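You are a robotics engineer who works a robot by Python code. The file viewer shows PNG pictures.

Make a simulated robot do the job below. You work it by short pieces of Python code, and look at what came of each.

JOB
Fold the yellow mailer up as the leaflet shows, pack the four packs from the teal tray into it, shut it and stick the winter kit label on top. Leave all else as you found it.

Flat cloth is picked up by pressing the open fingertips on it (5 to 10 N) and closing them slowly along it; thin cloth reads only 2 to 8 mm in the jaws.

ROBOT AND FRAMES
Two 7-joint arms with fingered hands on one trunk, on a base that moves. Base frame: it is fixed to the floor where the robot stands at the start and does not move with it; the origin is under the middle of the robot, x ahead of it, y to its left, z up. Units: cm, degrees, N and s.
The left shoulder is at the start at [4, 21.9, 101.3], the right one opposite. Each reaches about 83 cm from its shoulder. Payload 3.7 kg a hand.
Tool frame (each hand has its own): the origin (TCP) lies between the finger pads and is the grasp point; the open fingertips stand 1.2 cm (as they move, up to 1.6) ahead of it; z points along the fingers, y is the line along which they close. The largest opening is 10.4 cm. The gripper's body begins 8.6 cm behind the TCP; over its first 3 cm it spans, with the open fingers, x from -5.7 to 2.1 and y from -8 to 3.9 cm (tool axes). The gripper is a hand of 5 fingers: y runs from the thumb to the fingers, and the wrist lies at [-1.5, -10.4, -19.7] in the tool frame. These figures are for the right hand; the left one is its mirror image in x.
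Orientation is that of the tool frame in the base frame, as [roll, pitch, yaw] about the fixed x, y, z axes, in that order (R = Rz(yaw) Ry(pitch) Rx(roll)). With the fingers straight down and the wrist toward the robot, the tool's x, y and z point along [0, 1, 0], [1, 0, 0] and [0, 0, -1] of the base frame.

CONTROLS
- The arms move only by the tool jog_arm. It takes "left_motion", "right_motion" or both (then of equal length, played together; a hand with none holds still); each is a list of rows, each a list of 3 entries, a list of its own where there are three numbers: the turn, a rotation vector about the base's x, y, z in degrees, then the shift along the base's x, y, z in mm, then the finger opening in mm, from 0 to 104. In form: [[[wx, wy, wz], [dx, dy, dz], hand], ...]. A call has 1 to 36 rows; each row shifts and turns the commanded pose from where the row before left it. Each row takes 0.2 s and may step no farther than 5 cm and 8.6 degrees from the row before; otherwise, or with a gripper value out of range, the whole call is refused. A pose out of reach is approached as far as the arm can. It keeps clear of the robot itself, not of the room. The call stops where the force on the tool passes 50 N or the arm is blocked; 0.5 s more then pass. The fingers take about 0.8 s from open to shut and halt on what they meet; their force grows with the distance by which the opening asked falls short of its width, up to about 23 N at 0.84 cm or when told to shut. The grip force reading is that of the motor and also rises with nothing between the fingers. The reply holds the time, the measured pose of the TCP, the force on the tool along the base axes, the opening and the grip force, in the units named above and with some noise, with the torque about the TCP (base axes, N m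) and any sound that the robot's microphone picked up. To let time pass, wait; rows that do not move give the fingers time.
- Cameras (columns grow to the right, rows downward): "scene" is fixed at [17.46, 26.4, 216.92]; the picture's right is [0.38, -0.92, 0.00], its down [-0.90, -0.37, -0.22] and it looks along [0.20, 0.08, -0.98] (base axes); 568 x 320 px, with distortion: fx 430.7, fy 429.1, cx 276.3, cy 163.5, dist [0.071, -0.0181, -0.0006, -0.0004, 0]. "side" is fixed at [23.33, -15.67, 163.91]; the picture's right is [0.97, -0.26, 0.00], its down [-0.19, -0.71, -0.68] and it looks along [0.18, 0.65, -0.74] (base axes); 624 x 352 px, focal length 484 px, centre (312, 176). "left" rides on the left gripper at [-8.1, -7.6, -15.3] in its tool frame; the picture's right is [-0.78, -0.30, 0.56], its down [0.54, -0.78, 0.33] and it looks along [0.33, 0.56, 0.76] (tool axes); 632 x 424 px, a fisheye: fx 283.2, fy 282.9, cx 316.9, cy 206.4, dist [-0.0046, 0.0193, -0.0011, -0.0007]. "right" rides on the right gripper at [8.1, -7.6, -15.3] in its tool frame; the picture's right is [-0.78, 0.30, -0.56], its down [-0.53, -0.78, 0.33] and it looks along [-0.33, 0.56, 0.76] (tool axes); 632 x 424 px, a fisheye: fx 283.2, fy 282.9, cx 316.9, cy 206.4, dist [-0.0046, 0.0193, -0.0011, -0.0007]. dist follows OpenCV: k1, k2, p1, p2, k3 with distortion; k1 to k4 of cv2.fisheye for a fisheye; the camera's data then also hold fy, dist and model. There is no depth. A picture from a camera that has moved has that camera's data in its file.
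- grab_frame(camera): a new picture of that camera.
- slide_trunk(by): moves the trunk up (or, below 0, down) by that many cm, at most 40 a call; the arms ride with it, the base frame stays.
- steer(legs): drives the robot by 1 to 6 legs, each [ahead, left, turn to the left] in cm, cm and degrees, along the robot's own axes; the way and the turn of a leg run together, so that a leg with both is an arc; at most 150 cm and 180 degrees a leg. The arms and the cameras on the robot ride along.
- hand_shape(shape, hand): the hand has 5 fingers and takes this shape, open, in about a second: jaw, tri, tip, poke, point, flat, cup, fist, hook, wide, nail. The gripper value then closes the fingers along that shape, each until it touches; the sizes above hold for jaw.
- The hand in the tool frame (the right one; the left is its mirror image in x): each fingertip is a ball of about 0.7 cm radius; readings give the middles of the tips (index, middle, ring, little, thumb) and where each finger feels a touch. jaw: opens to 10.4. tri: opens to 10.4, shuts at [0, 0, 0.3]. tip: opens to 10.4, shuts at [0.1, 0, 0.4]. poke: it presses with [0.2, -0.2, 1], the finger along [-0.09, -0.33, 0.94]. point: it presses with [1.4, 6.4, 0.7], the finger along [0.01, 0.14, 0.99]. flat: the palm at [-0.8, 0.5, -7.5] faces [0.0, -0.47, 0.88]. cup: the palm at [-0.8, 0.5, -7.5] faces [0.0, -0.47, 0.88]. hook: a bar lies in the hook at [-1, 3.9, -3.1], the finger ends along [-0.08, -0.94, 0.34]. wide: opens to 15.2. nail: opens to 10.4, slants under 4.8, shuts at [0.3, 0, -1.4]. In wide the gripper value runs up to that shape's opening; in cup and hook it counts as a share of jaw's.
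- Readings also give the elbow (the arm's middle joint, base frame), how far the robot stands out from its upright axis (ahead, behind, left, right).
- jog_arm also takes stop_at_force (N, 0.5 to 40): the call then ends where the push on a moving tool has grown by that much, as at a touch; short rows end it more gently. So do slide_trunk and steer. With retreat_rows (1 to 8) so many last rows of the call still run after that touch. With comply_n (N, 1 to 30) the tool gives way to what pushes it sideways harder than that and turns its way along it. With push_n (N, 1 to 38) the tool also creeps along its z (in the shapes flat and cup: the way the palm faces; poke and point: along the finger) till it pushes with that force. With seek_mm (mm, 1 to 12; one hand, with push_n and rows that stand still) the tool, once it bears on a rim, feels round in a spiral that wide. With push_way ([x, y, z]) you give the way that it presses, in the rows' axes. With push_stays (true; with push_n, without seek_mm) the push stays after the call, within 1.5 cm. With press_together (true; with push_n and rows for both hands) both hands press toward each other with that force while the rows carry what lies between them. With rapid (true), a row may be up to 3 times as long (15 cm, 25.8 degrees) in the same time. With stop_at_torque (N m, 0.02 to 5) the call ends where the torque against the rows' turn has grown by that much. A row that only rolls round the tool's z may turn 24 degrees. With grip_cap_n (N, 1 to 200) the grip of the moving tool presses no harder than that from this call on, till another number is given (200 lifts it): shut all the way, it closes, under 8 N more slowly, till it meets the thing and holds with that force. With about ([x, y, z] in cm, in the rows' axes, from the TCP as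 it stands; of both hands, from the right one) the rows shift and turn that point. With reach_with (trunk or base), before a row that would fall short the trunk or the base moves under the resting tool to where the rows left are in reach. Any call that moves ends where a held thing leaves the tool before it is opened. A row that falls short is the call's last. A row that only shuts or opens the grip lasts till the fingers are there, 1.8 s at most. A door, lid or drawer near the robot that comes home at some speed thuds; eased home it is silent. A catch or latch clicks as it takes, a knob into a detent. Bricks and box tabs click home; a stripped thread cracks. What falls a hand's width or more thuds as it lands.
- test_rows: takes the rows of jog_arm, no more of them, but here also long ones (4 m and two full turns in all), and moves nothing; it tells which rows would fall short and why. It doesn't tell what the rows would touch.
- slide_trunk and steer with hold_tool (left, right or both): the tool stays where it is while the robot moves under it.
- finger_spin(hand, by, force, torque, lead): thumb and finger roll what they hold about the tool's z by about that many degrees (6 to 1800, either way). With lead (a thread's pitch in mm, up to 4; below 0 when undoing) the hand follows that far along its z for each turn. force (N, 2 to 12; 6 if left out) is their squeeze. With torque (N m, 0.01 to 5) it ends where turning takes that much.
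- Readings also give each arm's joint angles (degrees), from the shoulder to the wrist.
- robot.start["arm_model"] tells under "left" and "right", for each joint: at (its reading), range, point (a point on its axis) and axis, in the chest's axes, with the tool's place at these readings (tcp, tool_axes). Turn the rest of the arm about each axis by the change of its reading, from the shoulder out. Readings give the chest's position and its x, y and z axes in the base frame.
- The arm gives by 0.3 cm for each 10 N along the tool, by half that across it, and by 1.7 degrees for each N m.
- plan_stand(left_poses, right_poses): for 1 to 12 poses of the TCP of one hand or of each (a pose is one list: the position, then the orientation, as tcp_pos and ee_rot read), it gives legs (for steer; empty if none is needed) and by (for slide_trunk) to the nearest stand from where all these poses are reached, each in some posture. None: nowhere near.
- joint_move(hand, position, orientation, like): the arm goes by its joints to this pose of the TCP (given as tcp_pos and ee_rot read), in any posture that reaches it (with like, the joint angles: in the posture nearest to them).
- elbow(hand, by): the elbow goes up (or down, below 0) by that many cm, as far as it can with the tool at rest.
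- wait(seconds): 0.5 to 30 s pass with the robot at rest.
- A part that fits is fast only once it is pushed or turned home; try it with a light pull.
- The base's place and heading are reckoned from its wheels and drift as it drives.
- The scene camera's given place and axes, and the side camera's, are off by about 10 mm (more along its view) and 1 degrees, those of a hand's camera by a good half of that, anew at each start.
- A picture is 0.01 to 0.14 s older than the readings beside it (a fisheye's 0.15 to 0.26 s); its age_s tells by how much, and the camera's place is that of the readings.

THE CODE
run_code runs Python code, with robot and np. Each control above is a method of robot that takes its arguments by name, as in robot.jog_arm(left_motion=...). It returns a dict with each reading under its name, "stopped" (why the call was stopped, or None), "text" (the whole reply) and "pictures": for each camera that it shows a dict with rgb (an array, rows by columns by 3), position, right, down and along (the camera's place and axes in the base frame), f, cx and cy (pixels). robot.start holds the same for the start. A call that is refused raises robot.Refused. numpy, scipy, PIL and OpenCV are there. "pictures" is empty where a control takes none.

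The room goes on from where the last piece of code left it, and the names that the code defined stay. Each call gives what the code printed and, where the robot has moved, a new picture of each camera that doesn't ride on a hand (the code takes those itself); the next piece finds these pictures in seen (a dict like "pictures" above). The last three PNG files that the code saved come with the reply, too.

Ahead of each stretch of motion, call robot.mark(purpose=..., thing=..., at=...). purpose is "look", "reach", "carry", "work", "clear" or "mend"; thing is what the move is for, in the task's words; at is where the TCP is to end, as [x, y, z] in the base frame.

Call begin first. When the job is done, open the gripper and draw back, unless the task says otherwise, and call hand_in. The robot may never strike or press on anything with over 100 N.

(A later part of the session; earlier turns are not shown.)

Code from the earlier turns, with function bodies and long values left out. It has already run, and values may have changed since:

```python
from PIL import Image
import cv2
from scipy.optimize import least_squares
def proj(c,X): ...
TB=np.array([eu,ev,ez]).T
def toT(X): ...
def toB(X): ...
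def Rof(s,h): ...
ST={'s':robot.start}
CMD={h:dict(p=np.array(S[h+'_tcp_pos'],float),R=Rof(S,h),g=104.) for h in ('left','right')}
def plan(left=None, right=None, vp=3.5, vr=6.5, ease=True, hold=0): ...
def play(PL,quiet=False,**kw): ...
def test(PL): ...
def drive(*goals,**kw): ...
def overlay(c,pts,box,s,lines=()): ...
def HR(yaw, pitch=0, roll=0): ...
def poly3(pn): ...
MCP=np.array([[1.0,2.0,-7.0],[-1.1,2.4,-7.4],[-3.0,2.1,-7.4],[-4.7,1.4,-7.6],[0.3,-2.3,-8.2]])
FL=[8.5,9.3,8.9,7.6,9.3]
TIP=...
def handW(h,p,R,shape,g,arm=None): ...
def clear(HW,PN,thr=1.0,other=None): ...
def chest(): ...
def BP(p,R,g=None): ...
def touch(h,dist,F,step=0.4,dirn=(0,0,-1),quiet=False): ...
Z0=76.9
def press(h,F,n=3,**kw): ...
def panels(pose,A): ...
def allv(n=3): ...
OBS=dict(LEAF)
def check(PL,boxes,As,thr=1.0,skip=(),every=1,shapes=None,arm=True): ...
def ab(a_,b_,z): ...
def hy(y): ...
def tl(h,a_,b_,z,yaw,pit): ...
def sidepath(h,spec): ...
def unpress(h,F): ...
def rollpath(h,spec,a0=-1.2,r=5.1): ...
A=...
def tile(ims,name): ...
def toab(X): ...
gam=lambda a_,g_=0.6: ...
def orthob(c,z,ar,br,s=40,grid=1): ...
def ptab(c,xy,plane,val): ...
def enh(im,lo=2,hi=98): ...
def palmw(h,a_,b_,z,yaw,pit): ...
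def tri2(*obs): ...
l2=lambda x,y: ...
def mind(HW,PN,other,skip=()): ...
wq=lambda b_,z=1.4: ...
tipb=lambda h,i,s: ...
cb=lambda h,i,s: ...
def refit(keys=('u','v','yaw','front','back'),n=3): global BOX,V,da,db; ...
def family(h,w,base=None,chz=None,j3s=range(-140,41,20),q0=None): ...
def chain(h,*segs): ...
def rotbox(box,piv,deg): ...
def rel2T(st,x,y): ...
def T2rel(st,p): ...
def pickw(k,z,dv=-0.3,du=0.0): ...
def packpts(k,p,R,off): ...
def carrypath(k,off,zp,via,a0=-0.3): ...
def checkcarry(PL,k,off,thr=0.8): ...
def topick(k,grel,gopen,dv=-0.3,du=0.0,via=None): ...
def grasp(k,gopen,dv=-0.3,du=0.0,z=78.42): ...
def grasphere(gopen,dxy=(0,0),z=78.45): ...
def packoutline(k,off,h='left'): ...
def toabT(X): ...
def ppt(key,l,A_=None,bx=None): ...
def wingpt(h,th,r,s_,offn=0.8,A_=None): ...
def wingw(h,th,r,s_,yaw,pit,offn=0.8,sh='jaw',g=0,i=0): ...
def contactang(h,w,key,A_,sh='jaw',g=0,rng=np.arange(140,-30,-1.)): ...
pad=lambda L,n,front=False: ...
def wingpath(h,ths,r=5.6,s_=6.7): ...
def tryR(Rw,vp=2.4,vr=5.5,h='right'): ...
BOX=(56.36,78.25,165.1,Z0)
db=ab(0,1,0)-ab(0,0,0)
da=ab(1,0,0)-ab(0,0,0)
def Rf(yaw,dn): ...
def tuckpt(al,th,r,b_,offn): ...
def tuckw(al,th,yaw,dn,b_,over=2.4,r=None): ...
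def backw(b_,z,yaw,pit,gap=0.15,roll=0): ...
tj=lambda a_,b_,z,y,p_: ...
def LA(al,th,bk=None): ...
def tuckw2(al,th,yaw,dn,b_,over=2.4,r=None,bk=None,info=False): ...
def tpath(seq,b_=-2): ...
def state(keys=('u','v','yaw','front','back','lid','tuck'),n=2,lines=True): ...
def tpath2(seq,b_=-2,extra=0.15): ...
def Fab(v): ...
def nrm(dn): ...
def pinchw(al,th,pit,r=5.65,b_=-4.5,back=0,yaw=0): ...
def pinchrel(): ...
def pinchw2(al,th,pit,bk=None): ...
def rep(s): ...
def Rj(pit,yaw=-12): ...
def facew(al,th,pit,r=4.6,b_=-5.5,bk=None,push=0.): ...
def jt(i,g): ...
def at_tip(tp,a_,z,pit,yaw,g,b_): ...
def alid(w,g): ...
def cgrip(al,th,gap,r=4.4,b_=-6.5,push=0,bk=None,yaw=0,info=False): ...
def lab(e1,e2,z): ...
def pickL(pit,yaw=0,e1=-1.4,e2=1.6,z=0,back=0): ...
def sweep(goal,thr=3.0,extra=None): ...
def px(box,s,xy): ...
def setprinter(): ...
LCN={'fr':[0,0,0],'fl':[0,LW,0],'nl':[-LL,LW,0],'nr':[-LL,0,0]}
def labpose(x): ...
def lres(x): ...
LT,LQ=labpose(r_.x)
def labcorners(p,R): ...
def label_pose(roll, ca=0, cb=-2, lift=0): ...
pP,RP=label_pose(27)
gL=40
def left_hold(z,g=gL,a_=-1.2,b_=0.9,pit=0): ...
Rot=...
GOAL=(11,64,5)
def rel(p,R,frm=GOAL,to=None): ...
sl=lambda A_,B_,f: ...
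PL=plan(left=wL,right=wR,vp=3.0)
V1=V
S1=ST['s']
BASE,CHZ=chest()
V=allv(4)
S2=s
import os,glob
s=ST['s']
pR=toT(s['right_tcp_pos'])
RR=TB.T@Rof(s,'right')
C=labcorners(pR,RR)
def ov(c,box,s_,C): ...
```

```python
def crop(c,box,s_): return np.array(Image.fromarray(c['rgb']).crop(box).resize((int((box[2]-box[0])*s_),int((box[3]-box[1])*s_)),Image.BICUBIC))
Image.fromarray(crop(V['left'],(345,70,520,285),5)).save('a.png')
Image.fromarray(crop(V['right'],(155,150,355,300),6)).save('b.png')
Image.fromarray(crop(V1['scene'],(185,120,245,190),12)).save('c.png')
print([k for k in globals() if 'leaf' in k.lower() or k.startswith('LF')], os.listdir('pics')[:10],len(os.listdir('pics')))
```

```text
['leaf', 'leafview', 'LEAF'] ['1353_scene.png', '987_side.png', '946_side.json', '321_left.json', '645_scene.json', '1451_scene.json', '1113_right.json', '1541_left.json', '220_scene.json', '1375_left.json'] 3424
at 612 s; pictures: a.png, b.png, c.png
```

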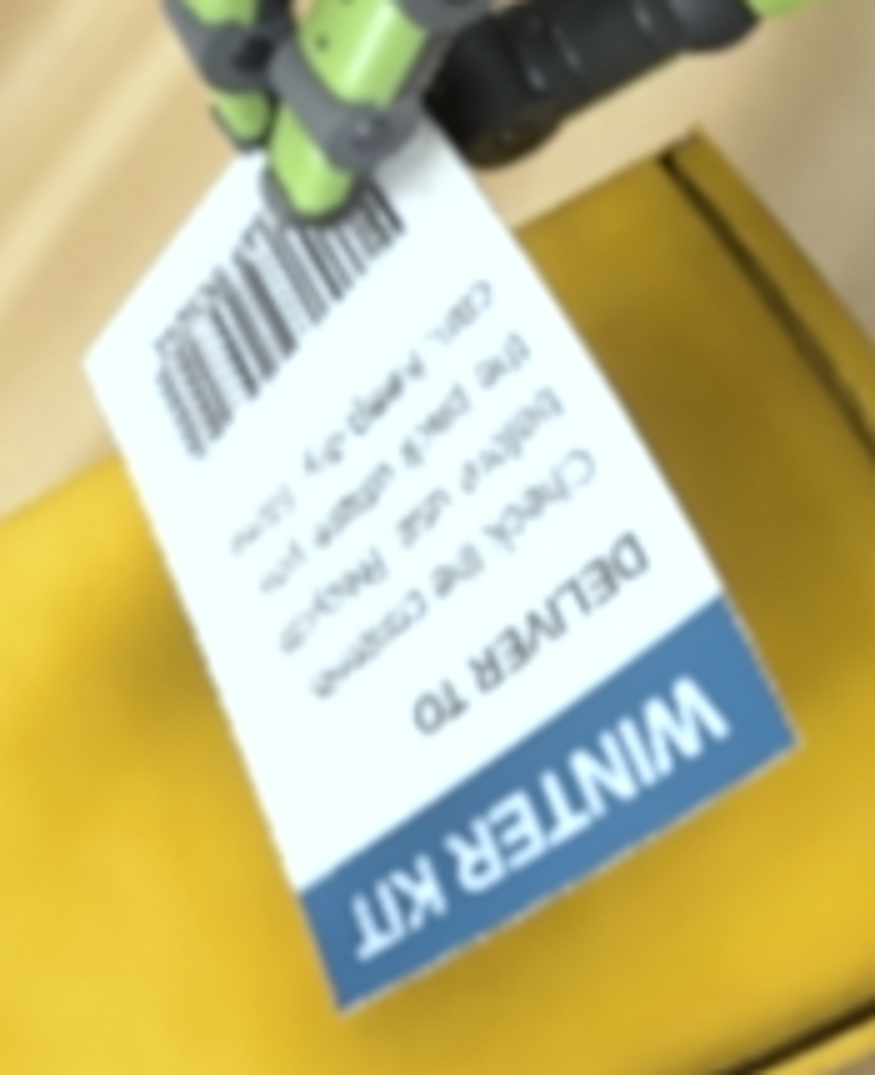

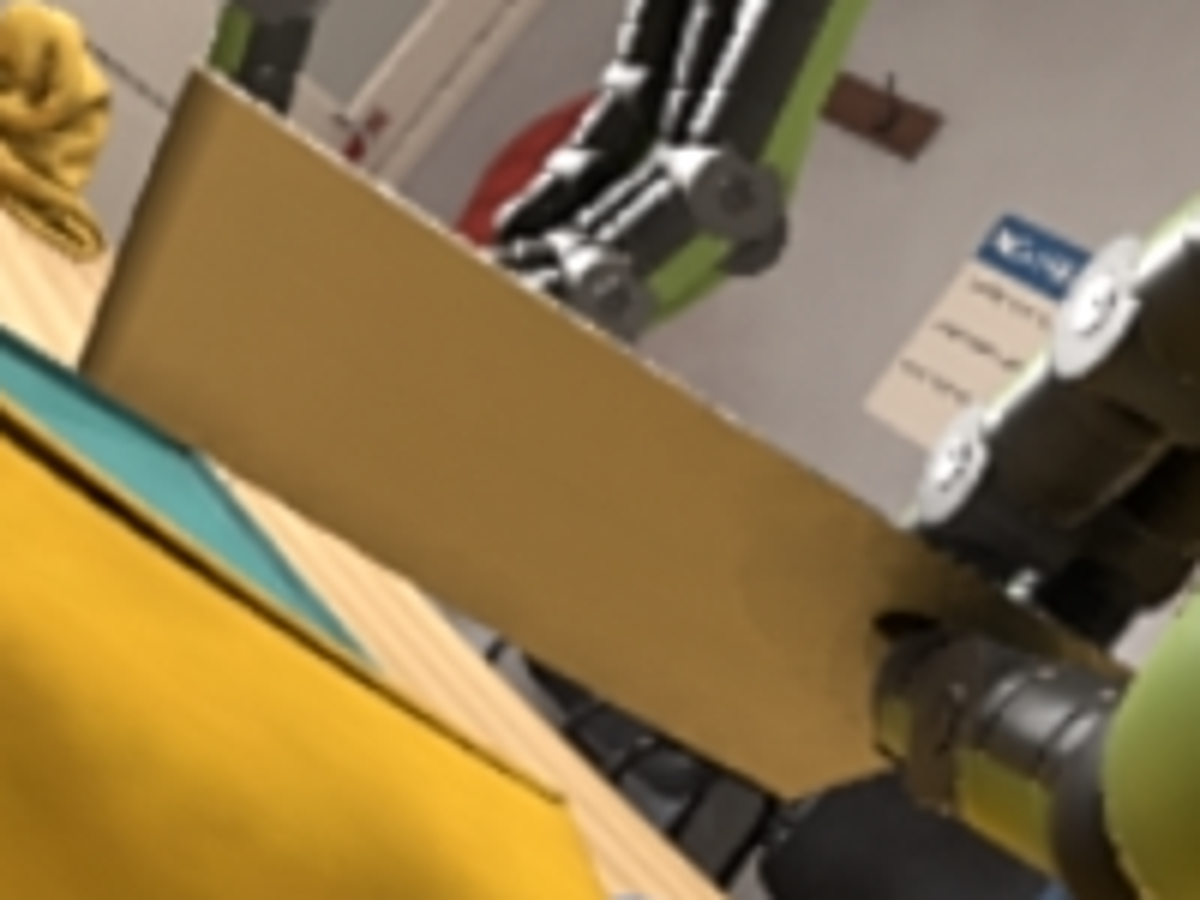

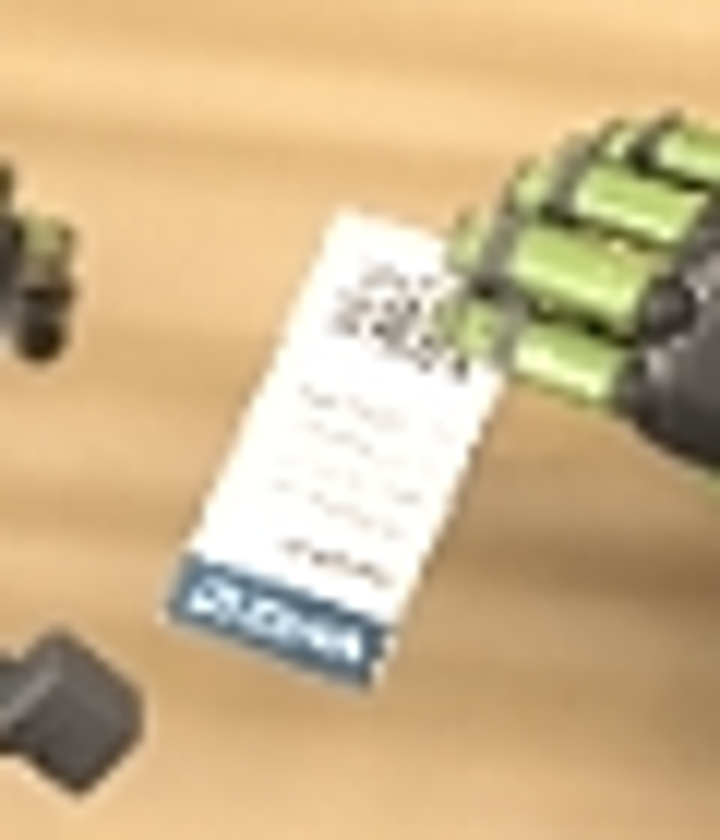

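```python
bl,br,bs=(345,70,520,285),(155,150,355,300),(185,120,245,190)
obs=[(V['left'],S2,'nl',px(bl,5,(339,1013)),1),(V['left'],S2,'nr',px(bl,5,(802,745)),1),(V['left'],S2,'fl',px(bl,5,(82,361)),1),
     (V['right'],S2,'nr',px(br,6,(196,70)),1),(V['right'],S2,'nl',px(br,6,(78,372)),1),(V['right'],S2,'fl',px(br,6,(787,801)),1)]
edges=[(V['left'],S2,('nr','fr'),px(bl,5,(440,130))),(V['left'],S2,('fl','fr'),px(bl,5,(240,155))),(V['right'],S2,('nr','fr'),px(br,6,(1110,660))),(V['right'],S2,('fl','fr'),px(br,6,(890,768)))]
for k in('nl','nr','fl'):
    X,e=tri2(*[(o[0],o[3]) for o in obs if o[2]==k]);print(k,toab(X).round(2),e,'tool',(Rof(S2,'right').T@(X-S2['right_tcp_pos'])).round(2))
LT0,LQ0=LT.copy(),LQ.copy()
def cw(x,S,k,dims=None):
    Q=Rot.from_rotvec(x[3:6]).as_matrix()@LQ0;sc=np.array([1,1,1.]) if len(x)<8 else np.array([x[6],x[7],1])
    return np.array(S['right_tcp_pos'])+Rof(S,'right')@(x[:3]+Q@(np.array(LCN[k])*sc))
def res(x):
    r=[]
    for c,S,k,uv,w in obs: r+=list((proj(c,cw(x,S,k))[0]-uv)*w)
    for c,S,(k1,k2),uv in edges:
        P=proj(c,np.linspace(cw(x,S,k1),cw(x,S,k2),300));r.append(np.linalg.norm(P-uv,axis=1).min())
    Q=Rot.from_rotvec(x[3:6]).as_matrix()@LQ0
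    r.append((np.array([0,0.03,0.26])-x[:3])@Q[:,2]*15)
    return np.array(r)
for x0 in (np.r_[LT0,0,0,0],np.r_[LT0,0,0,0,1,1]):
    r=least_squares(res,x0);x=r.x;print(x.round(3),res(x).round(1))
    print([toab(cw(x,S2,k)).round(2) for k in('fr','fl','nl','nr')])
    print('scene',[(proj(V1['scene'],cw(x,S1,k))[0]-px(bs,12,uv)).round(1) for k,uv in(('fl',(338,205)),('nl',(160,612)),('nr',(372,692)))])
    if len(x)==6: x6=x
```

```text
nl [-5.    0.47 11.76] [0.03, 0.03] tool [9.98 0.06 6.37]
nr [-5.45 -5.89 15.81] [0.03, 0.03] tool [ 9.95  0.65 -1.16]
fl [ 6.39  0.39 12.59] [0.12, 0.12] tool [-1.45 -0.09  6.56]
[-1.5   0.4  -1.12  0.09 -0.05 -0.06] [-0.8  0.4  0.2 -0.5  0.7 -1.8 -0.9 -0.  -0.8 -0.  -1.4  0.8  1.4  0.8  2.9  0.3 -4.4]
[array([ 5.97, -6.15, 16.62]), array([ 6.4 ,  0.3 , 12.55]), array([-5.03,  0.53, 11.72]), array([-5.46, -5.92, 15.79])]
scene [array([1.2, 0.2]), array([ 0.6, -0.2]), array([-0.2, -0.4])]
[-1.44  0.4  -1.13  0.09 -0.05 -0.06  0.99  1.  ] [-0.8  0.1  0.  -0.6  1.  -1.6 -0.8  0.2 -0.5  0.  -1.6  0.5  1.5  0.4  2.8  0.1 -4.4]
[array([ 5.91, -6.16, 16.62]), array([ 6.35,  0.28, 12.57]), array([-5.01,  0.52, 11.73]), array([-5.45, -5.91, 15.79])]
scene [array([1.2, 0.3]), array([ 0.6, -0.2]), array([-0.2, -0.5])]
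at 612 s; pictures: none, as the robot has not moved
```

```python
LT=x6[:3].copy();LQ=Rot.from_rotvec(x6[3:6]).as_matrix()@LQ0
for roll in (29,31,33):
    p,R=label_pose(roll)
    PN={**panels(BOX,A),**OBS}
    print(roll,toabT(p).round(2),[toabT(x).round(1) for x in labcorners(p,R)])
    for g in (0,12):
        HW=handW('right',p,R,'jaw',g);print('   ',g,clear(HW,PN,1.6))
pP,RP=label_pose(32,lift=0.1)
l_=left_hold(11.0,a_=-1.2,b_=1.1)
print([toabT(l_[0]+l_[1]@jt(i,gL)).round(2) for i in range(5)])
pL0=toT(CMD['left']['p']);pR0=toT(CMD['right']['p'])
PL=plan(left=[BP(l_[0]+[0,0,3]+db*1.2,l_[1],gL),BP(*l_)],right=[BP(pP+[0,0,1.3],RP,0),BP(pP,RP,0)],vp=1.2,vr=2)
print(len(PL['right']),test(PL));arms=check(PL,BOX,A,thr=1.2)
for i,(p,R,g) in enumerate(PL['right']):
    C=labcorners(toT(p),TB.T@R);hw=handW('left',toT(PL['left'][i][0]),TB.T@PL['left'][i][1],'jaw',PL['left'][i][2])
    G=np.array([C[0]+(C[1]-C[0])*x+(C[3]-C[0])*y for x in np.linspace(0,1,16) for y in np.linspace(0,1,24)])
    print(i,toab(p).round(1),'low %.1f'%(C[:,2].min()-Z0),'to left hand %.1f'%(np.linalg.norm(G[:,None]-hw[0][None],axis=2)-hw[1]).min())
```

```text
29 [ 4.25 -4.01 10.85] [array([ 5.7, -4.9, 11.7]), array([5.7, 1.8, 8. ]), array([-5.7,  1.8,  8. ]), array([-5.7, -4.9, 11.7])]
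    0 ['thumb1~lid 0.4', 'thumb1~wingP 1.3', 'thumb1~topP 1.5', 'thumb1~innerP 1.5']
    12 ['thumb1~lid 0.1', 'thumb1~wingP 1.0', 'thumb1~sideP 1.6', 'thumb1~topP 1.2', 'thumb1~innerP 1.2']
31 [ 4.25 -3.91 11.05] [array([ 5.7, -4.7, 11.9]), array([5.7, 1.8, 8. ]), array([-5.7,  1.8,  8. ]), array([-5.7, -4.7, 11.9])]
    0 ['thumb1~lid 0.8']
    12 ['thumb2~lid 0.5', 'thumb1~wingP 1.3']
33 [ 4.25 -3.8  11.24] [array([ 5.7, -4.6, 12.2]), array([5.7, 1.8, 8. ]), array([-5.7,  1.8,  8. ]), array([-5.7, -4.6, 12.2])]
    0 ['thumb1~lid 1.2']
    12 ['thumb2~lid 0.8']
[array([ 1.54,  1.1 , 10.95]), array([ 1.37,  2.79, 10.9 ]), array([ 1.27,  4.43, 11.31]), array([ 1.13,  5.92, 12.78]), array([-3.94,  1.1 , 11.05])]
7 every row is in reach
left fingertips at the last pose, as now bent (base frame): [[34.1, 93.4, 87.8], [34.2, 95.1, 87.8], [34.6, 96.7, 88.2], [35.0, 98.1, 89.4], [28.5, 94.8, 87.9]]
right fingertips at the last pose, as now bent (base frame): [[34.8, 88.5, 88.5], [36.5, 88.0, 88.6], [37.9, 87.2, 88.4], [39.2, 85.9, 89.1], [35.3, 87.7, 87.6]]
6 right ['thumb1~lid 1.1']
0 [ 4.5 -5.1 15.1] low 11.4 to left hand 4.5
1 [ 4.4 -4.7 14.2] low 10.7 to left hand 4.0
2 [ 4.3 -4.2 13.2] low 9.9 to left hand 3.6
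3 [ 4.2 -3.9 12.3] low 9.2 to left hand 3.1
4 [ 4.2 -3.9 11.9] low 8.7 to left hand 2.3
5 [ 4.2 -3.9 11.5] low 8.3 to left hand 1.7
6 [ 4.2 -3.9 11.2] low 8.1 to left hand 1.4
at 612 s; pictures: scene, side
```

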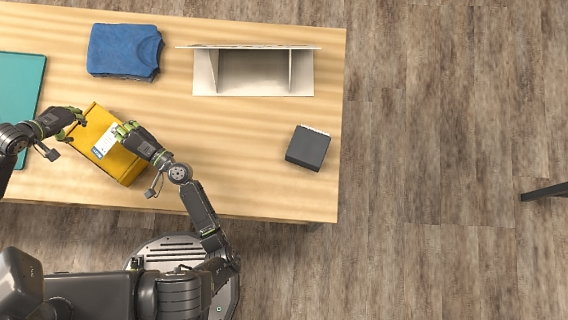

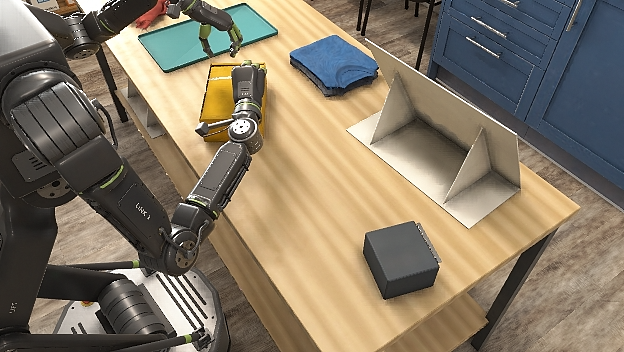

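```python
pP,RP=label_pose(32,lift=0.7)
l_=left_hold(11.4,a_=-1.2,b_=1.1)
PL=plan(left=[BP(l_[0]+[0,0,2.5]+db*1.2,l_[1],gL),BP(*l_)],right=[BP(pP+[0,0,1.2],RP,0),BP(pP,RP,0)],vp=1.4,vr=2.5)
robot.mark(purpose='carry',thing='winter kit label',at=toB(pP-[0,0,.7]).round(1).tolist())
s=play(PL)
refit(('u','v','yaw'),4);S3=s;V3=V
pR=toT(s['right_tcp_pos']);RR=TB.T@Rof(s,'right');C=labcorners(pR,RR)
print([toabT(x).round(2) for x in C])
tile([ov(V['left'],(250,50,632,424),3,C)],'a.png')
tile([ov(V['right'],(10,100,350,424),3,C)],'b.png')
tile([ov(V['scene'],(50,90,170,200),6,C),ov(V['side'],(190,50,290,160),6,C)],'c.png')
```

```text
t 614.0 stopped None
left T [60.42 79.13 88.65] err [0.19 0.01 0.04] rot err [-0. -0.  0.] F [ 0.16 -0.16 -0.2 ] w 4.13 ff 0.0 q [ 34.  26. -34. 107.  38. -82.  10.]
right T [61.92 71.58 88.86] err [ 0.05 -0.15  0.11] rot err [ 0.2 -0.3  0. ] F [-0.19  0.38  0.1 ] w 0.01 ff 11.4 q [  9.   7. -21.  90. 109. -31. -96.]
  | right_touch: [[0.62, -0.04, 0.27], [-1.09, -0.02, 0.43], -, -, [-0.01, -0.01, 0.3]]
  | left joints allow a turn about the tool's z of: [180.0, -90.0]
  | right joints allow a turn about the tool's z of: [130.0, -300.0]
u=60.5(0.0) v=77.0(0.0) yaw=146.3(0.2) cost 1807
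[array([ 5.69, -4.51, 12.86]), array([5.67, 1.99, 8.85]), array([-5.79,  1.93,  8.8 ]), array([-5.77, -4.57, 12.81])]
at 614 s; pictures: scene, side, a.png, b.png, c.png
```

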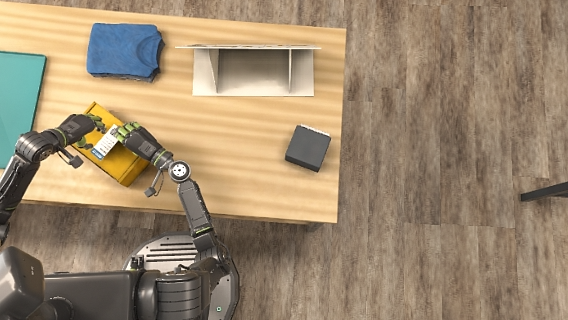

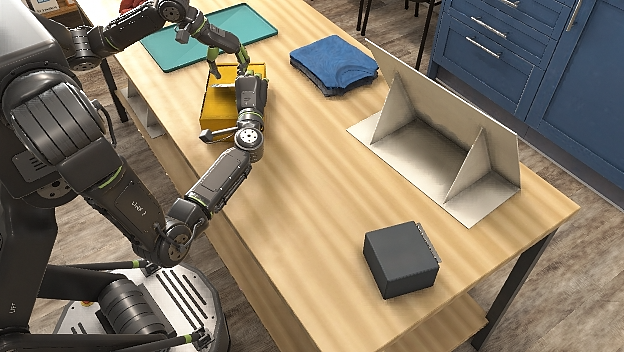

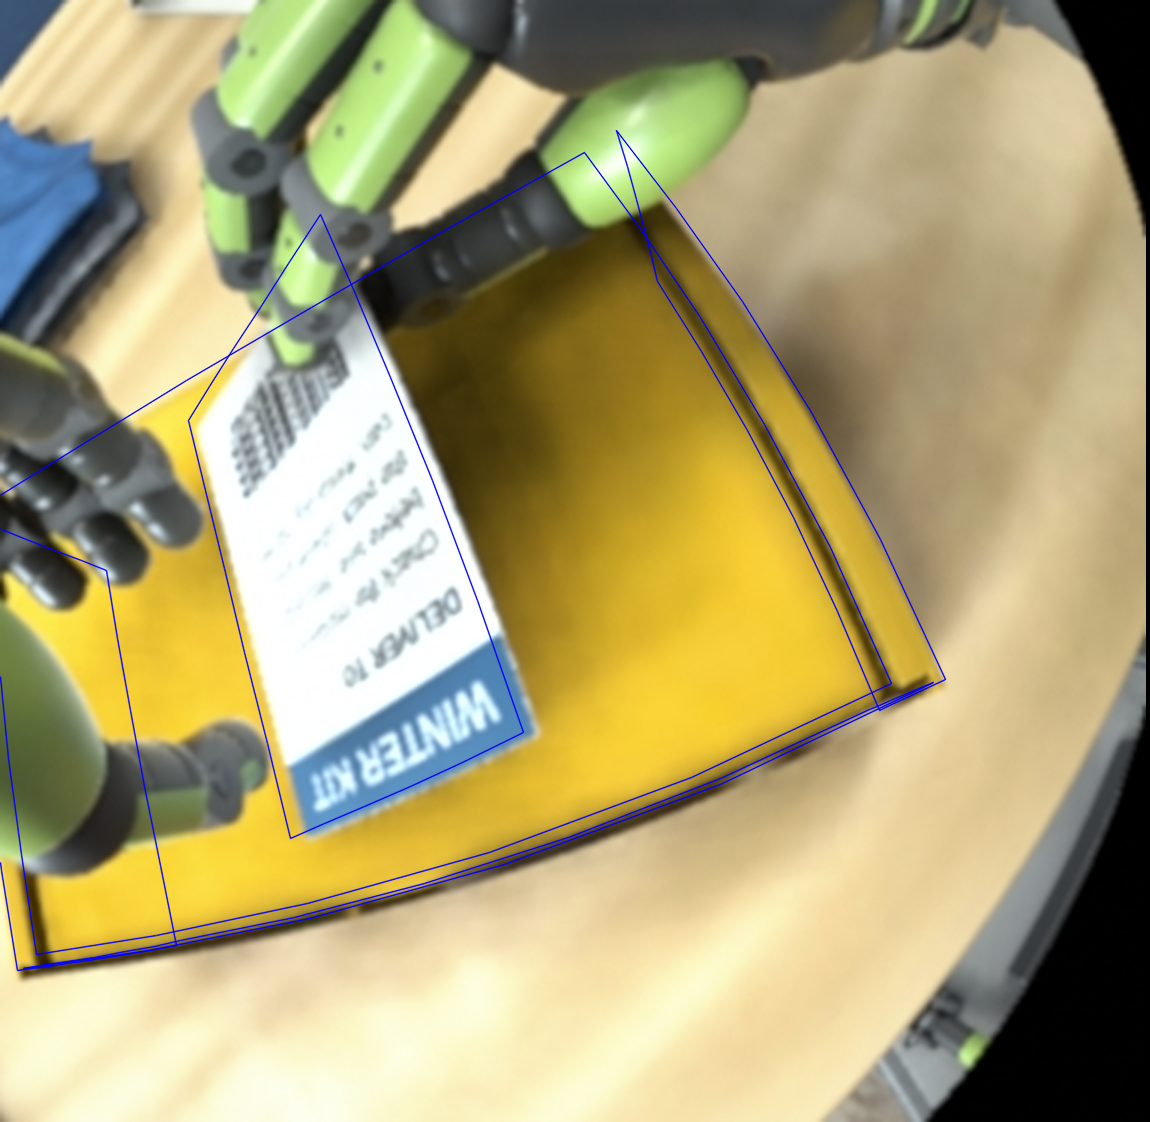

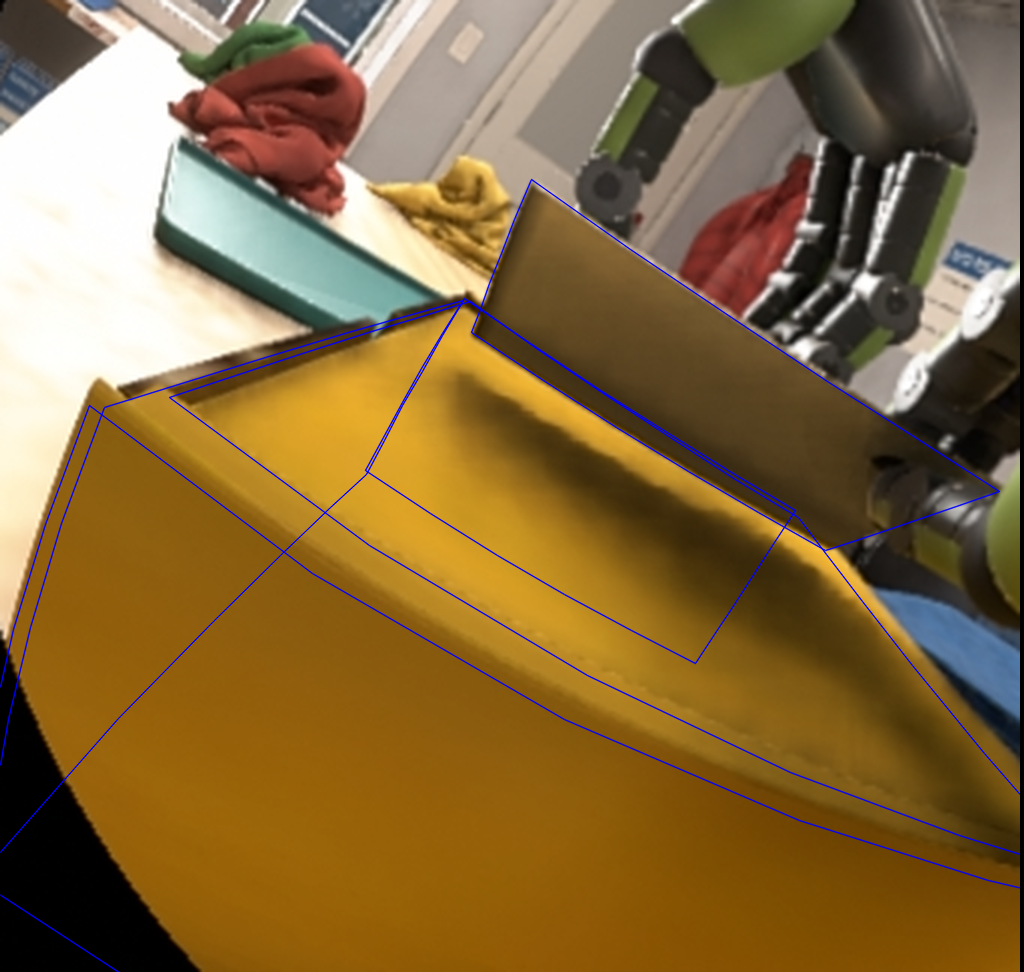

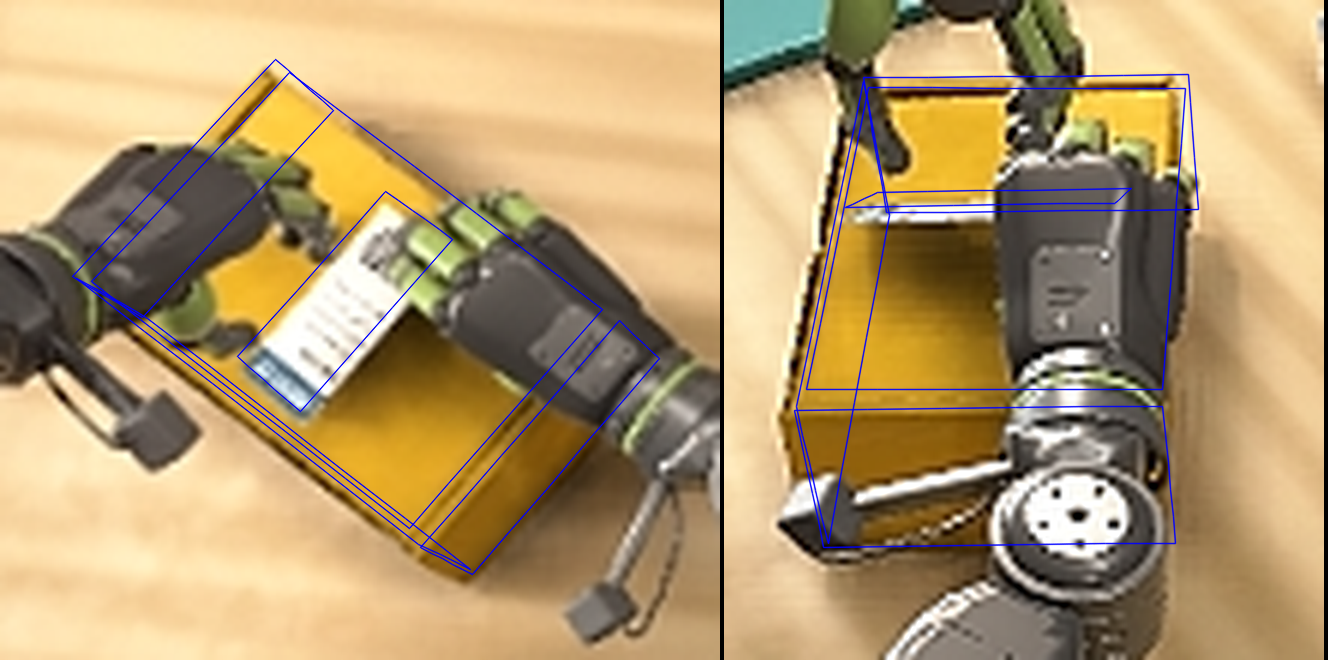

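```python
pR1=toT(CMD['right']['p'])+[0,0,-0.85]-da*0.1
l_=left_hold(10.2,a_=-1.2,b_=0.85)
PL=plan(left=[BP(*l_)],right=[BP(pR1,TB.T@CMD['right']['R'],0)],vp=0.5,vr=2)
s=play(PL)
robot.mark(purpose='work',thing='winter kit label',at=toB(l_[0]-[0,0,.8]).round(1).tolist())
s=touch('left',1.6,2.0,step=0.2)
rep(s)
print(s['right_touch'],s['right_gripper_width'])
V=allv(3)
pR=toT(s['right_tcp_pos']);RR=TB.T@Rof(s,'right');C=labcorners(pR,RR);print([toabT(x).round(2) for x in C])
tile([ov(V['left'],(230,90,560,400),3,C),ov(V['right'],(10,100,350,410),3,C)],'a.png')
```

```text
t 615.1 stopped None
left T [60.08 78.58 87.48] err [-0.04 -0.04  0.07] rot err [ 0.1 -0.   0.3] F [0.86 0.66 0.4 ] w 4.13 ff 0.1 q [ 33.  26. -35. 106.  36. -80.  10.]
right T [61.81 71.77 88.03] err [ 0.03 -0.02  0.13] rot err [ 0.2 -0.3  0. ] F [0.51 0.25 0.7 ] w 0.01 ff 11.7 q [  8.   6. -20.  88. 109. -32. -99.]
  | right_touch: [[0.65, -0.03, 0.34], [-1.11, 0.0, 0.33], -, -, [0.02, -0.02, 0.14]]
  | left joints allow a turn about the tool's z of: [180.0, -90.0]
  | right joints allow a turn about the tool's z of: [130.0, -300.0]
t 616.5 stopped stopped in row 5 (left hand): the force on the tool changed by as much as was asked; the commanded pose now lies on the row's line, as far along as the tool got
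left T [60.13 78.57 87.01] err [ 0.01 -0.05  1.2 ] rot err [ 0.1 -0.   0.4] F [1.43 0.46 0.6 ] w 4.08 ff 0.0 q [ 33.  26. -35. 106.  36. -79.  10.]
  | left_touch: [[-0.86, 2.84, 1.14], -, -, -, -]
  | right_touch: [[0.57, 0.02, 0.3], [-1.08, -0.01, 0.27], -, -, [0.11, -0.16, 0.21]]
  | left joints allow a turn about the tool's z of: [180.0, -90.0]
  | stopped in row 5 (left hand): the force on the tool changed by as much as was asked; the commanded pose now lies on the row's line, as far along as the tool got
F [0.93 1.18 0.6 ] FR [ 0.16 -0.99  0.1 ] tcp [-1.15  1.11 10.11]
[array([1.77, 0.59, 8.97])]
[[0.57, 0.02, 0.3], [-1.08, -0.01, 0.27], None, None, [0.11, -0.16, 0.21]] 0.01
[array([ 5.51, -4.46, 12.03]), array([5.49, 2.04, 8.02]), array([-5.97,  1.96,  7.97]), array([-5.95, -4.54, 11.98])]
at 616 s; pictures: scene, side
```

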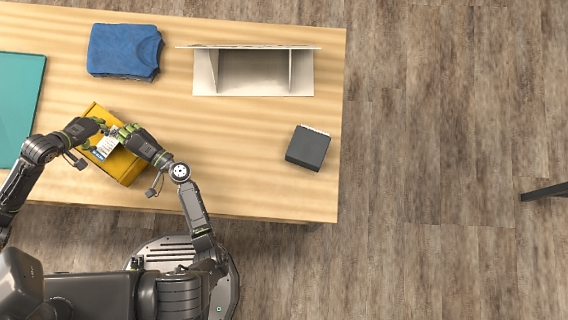

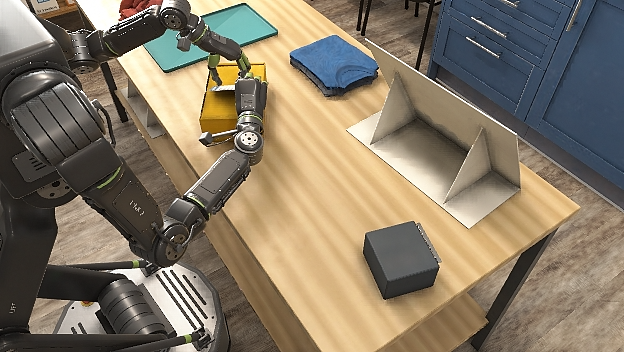

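View /workdir/runs/start0/a.png

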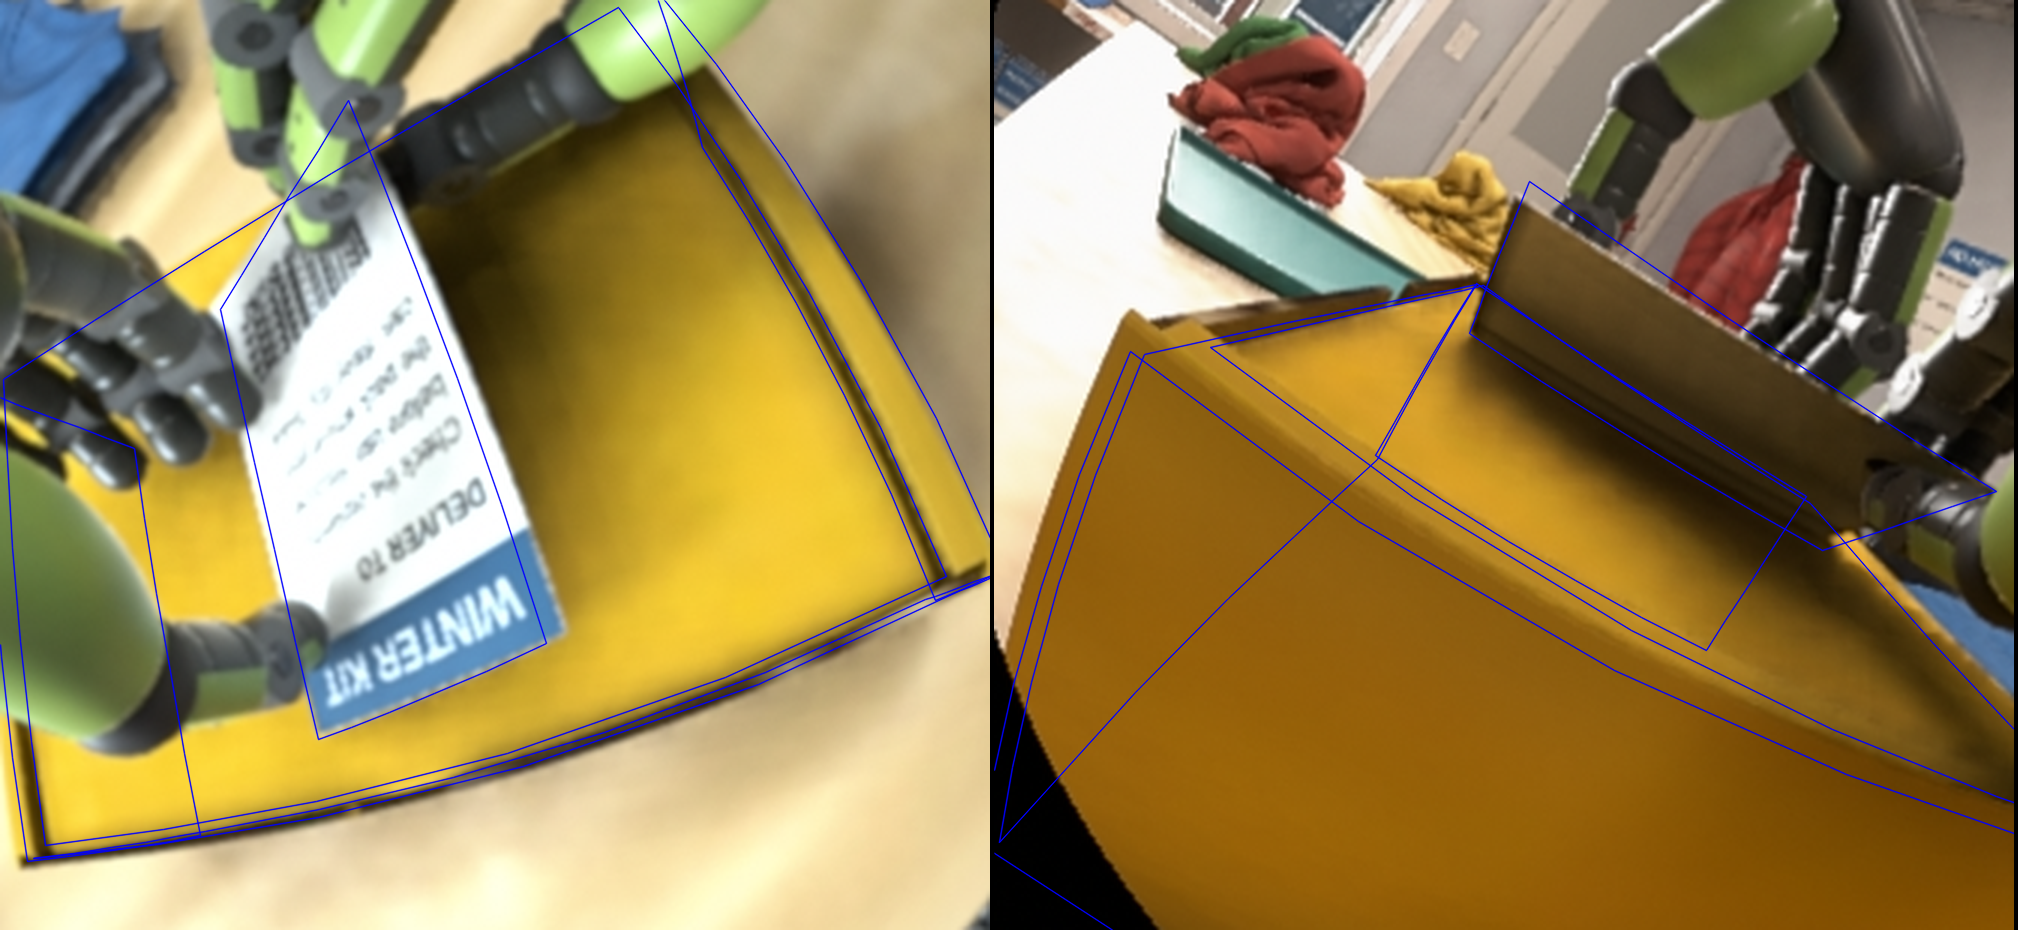

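```python
pR0=toT(CMD['right']['p']);RR0=TB.T@CMD['right']['R']
PLr=plan(right=[BP(pR0,RR0,12),BP(pR0-db*0.3,RR0,12),BP(pR0-db*3.4+[0,0,.3],RR0,12),BP(pR0-db*5+[0,0,2.5],RR0,12)],vp=0.8)
print(len(PLr['right']));check(PLr,BOX,A,thr=0.6)
s=press('left',3,n=2);rep(s)
robot.mark(purpose='clear',thing='winter kit label',at=toB(pR0-db*5+[0,0,2.5]).round(1).tolist())
s=play(PLr)
print(s['text'][-600:]);rep(s)
V=allv(3)
tile([ov(V['left'],(230,90,560,400),3,C),crop(V['right'],(10,100,350,410),3)],'a.png')
```

```text
10
0 right ['thumb2~lid 0.5', 'index3~OTHER.index2 2.1']
1 right ['thumb2~lid 0.5', 'index3~OTHER.index2 2.7']
2 right ['thumb2~lid 0.6']
t 617.0 stopped None
left T [60.16 78.55 87.01] err [ 0.03 -0.02  0.  ] rot err [ 0.1 -0.1  0.4] F [-0.37  1.08  2.3 ] w 4.08 ff 0.0 q [ 33.  26. -35. 106.  36. -79.  10.]
  | left_mean force: [0.14, 0.86, 1.54]
  | left_still pressing with: 3
  | left_touch: [[-1.01, 2.89, 1.16], -, -, -, -]
  | right_mean force: [-0.03, -0.76, -0.09]
  | right_touch: [[0.63, 0.02, 0.4], [-1.08, 0.01, 0.32], -, -, [-0.08, -0.09, 0.22]]
  | left joints allow a turn about the tool's z of: [180.0, -90.0]
F [-0.91  0.69  2.3 ] FR [ 0.7  -1.47  0.7 ] tcp [-1.12  1.11 10.11]
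[array([1.87, 0.45, 8.95])]
t 620.1 stopped None
right T [59.05 67.54 90.4 ] err [ 0.04 -0.08  0.  ] rot err [ 0.2 -0.3  0. ] F [-0.15  0.48 -0.3 ] w 1.28 ff 0.1 q [  4.  15. -20. 100. 110. -29. -92.]
  | left_still pressing with: 3
  | left_touch: [[-1.01, 2.89, 1.2], -, -, -, -]
  | right joints allow a turn about the tool's z of: [120.0, -300.0]
t_gripper_width: 1.28
right_finger_force: 0.1
right_shape: jaw
right_fingertips: [[0.69, 1.36, 0.29], [-1.1, 1.25, 0.31], [-2.7, 1.28, 0.01], [-4.22, 1.6, -1.18], [0.05, -1.46, 0.29]]
right_joint angles: [3.6, 15.1, -20.4, 100.4, 110.3, -29.1, -91.6]
right_elbow: [9.34, 39.69, 88.32]
right joints allow a turn about the tool's z of: [120.0, -300.0]
trunk travel left (down, up): [-42.5, 4.6]
robot x, y, heading: [-9.72, 63.8, 24.2]
stands out: [56.9, 32.6, 42.2, 36.2]
chest position: [-9.64, 63.92, 118.71]
chest axes: [[0.9124, 0.4094, -0.0016], [-0.4094, 0.9124, -0.0002], [0.0013, 0.0009, 1.0]]
F [ 0.1  -0.39  1.2 ] FR [-0.39  0.31 -0.3 ] tcp [-1.16  1.08  9.29]
[array([1.82, 0.41, 8.09])]
at 620 s; pictures: scene, side
```

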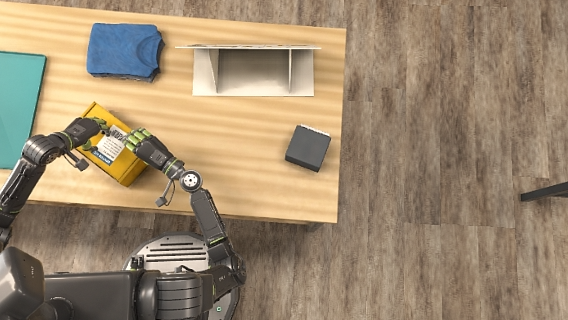

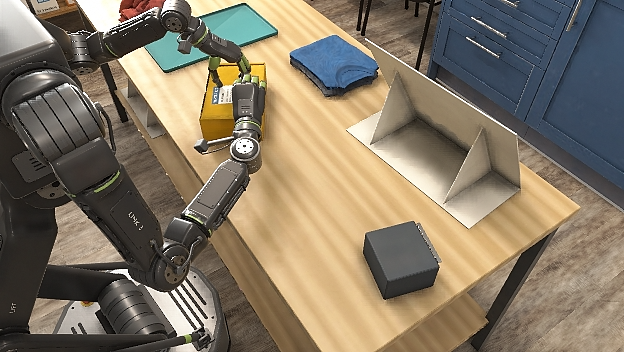

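```python
def oab(c,z,ar=(-11,11),br=(-15,15),s=30,rect=True):
    as_=np.arange(ar[1],ar[0],-1/s);bs_=np.arange(br[1],br[0],-1/s);B_,A_=np.meshgrid(bs_,as_)
    X=ab(0,0,z)+A_.reshape(-1,1)*da+B_.reshape(-1,1)*db
    p=proj(c,toB(X)).reshape(A_.shape+(2,)).astype(np.float32);im=cv2.remap(c['rgb'],p[...,0],p[...,1],cv2.INTER_CUBIC)
    f=lambda a_,b_:(int((br[1]-b_)*s),int((ar[1]-a_)*s))
    if rect:
        cv2.rectangle(im,f(5.73,1.82),f(-5.73,-5.82),(255,0,0),1);cv2.rectangle(im,f(7.8,12.1),f(-7.8,-12.1),(0,0,255),1)
    return im
V=allv(4)
tile([oab(V['left'],8.1),oab(V['scene'],8.1)],'a.png')
tile([V['left']['rgb'],V['right']['rgb']],'b.png')
```

```text
at 620 s; pictures: a.png, b.png
```

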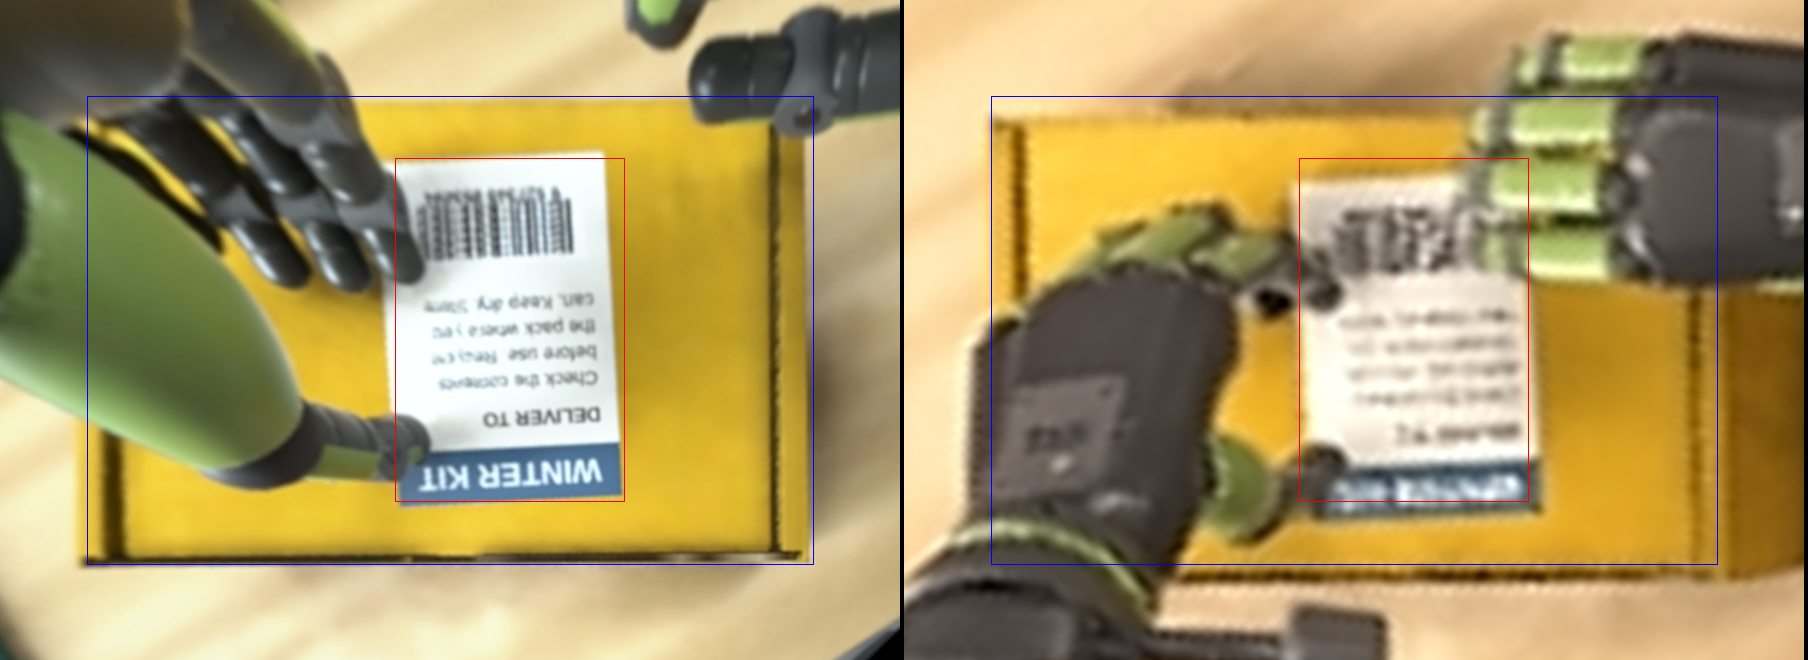

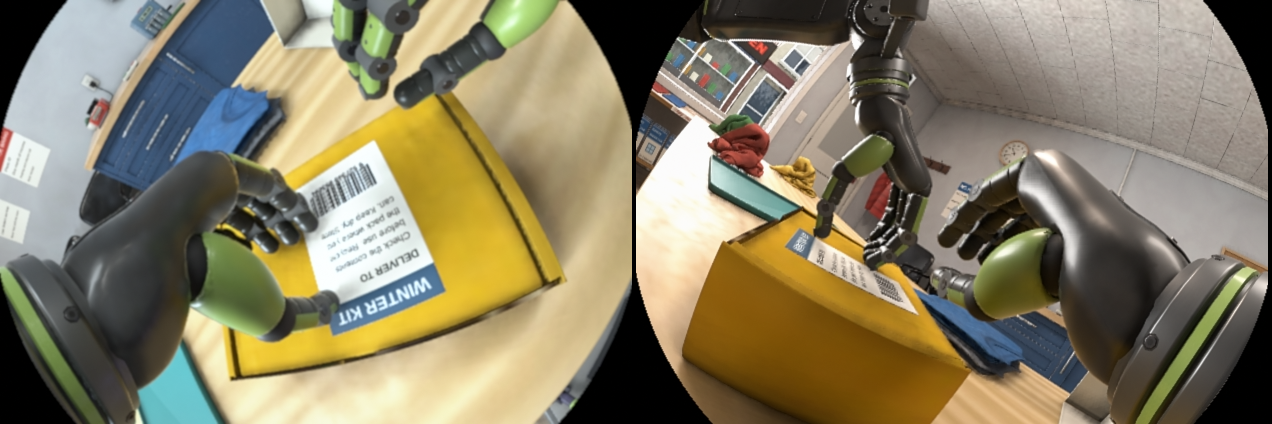

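```python
print({k:np.round(v,2).tolist() for k,v in TIP.items() if k in('flat','open','shut')});print(MCP,FL)
tf=TIP['flat']
for pit in (10,15,20,24,28):
    R=HR(hy(0)+90,pit);Z=(tf@R.T)[:,2];M_=(np.array(MCP)@R.T)[:,2]
    print(pit,'tips z',(Z-Z[1]).round(2),'mcp z',(M_-Z[1]).round(2),'a',((tf-tf[1])@R.T@da).round(1),'b',((tf-tf[1])@R.T@db).round(1))
```

```text
{'open': [[0.6, 5.85, 0.28], [-1.1, 5.9, 0.42], [-2.8, 5.95, 0.0], [-4.3, 5.7, -1.9], [0.0, -5.9, 0.2]], 'shut': [[0.6, 0.7, 0.4], [-1.1, 0.7, 0.4], [-2.7, 0.8, 0.0], [-4.2, 1.0, -1.2], [0.0, -0.8, 0.3]], 'flat': [[1.01, 9.26, -2.13], [-1.03, 10.66, -1.99], [-3.39, 9.76, -2.38], [-5.42, 7.27, -3.29], [3.97, 5.69, -4.7]]}
[[ 1.   2.  -7. ]
 [-1.1  2.4 -7.4]
 [-3.   2.1 -7.4]
 [-4.7  1.4 -7.6]
 [ 0.3 -2.3 -8.2]] [8.5, 9.3, 8.9, 7.6, 9.3]
10 tips z [-0.11  0.    0.23  0.69  1.81] mcp z [3.43 3.89 3.84 3.92 3.87] a [-2.   0.   2.4  4.4 -5. ] b [-1.4  0.  -1.  -3.6 -5.4]
15 tips z [-0.23  0.    0.14  0.38  1.33] mcp z [2.6  3.09 3.01 3.02 2.64] a [-2.   0.   2.4  4.4 -5. ] b [-1.4  0.  -1.  -3.6 -5.5]
20 tips z [-0.35  0.    0.06  0.06  0.85] mcp z [1.75 2.26 2.16 2.1  1.4 ] a [-2.   0.   2.4  4.4 -5. ] b [-1.4  0.  -1.  -3.6 -5.6]
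24 tips z [-0.44  0.   -0.01 -0.19  0.45] mcp z [1.05 1.58 1.46 1.36 0.4 ] a [-2.   0.   2.4  4.4 -5. ] b [-1.3  0.  -1.  -3.6 -5.6]
28 tips z [-0.53  0.   -0.08 -0.44  0.06] mcp z [ 0.36  0.9   0.76  0.61 -0.6 ] a [-2.   0.   2.4  4.4 -5. ] b [-1.3  0.  -1.  -3.6 -5.7]
at 620 s; pictures: none, as the robot has not moved
```

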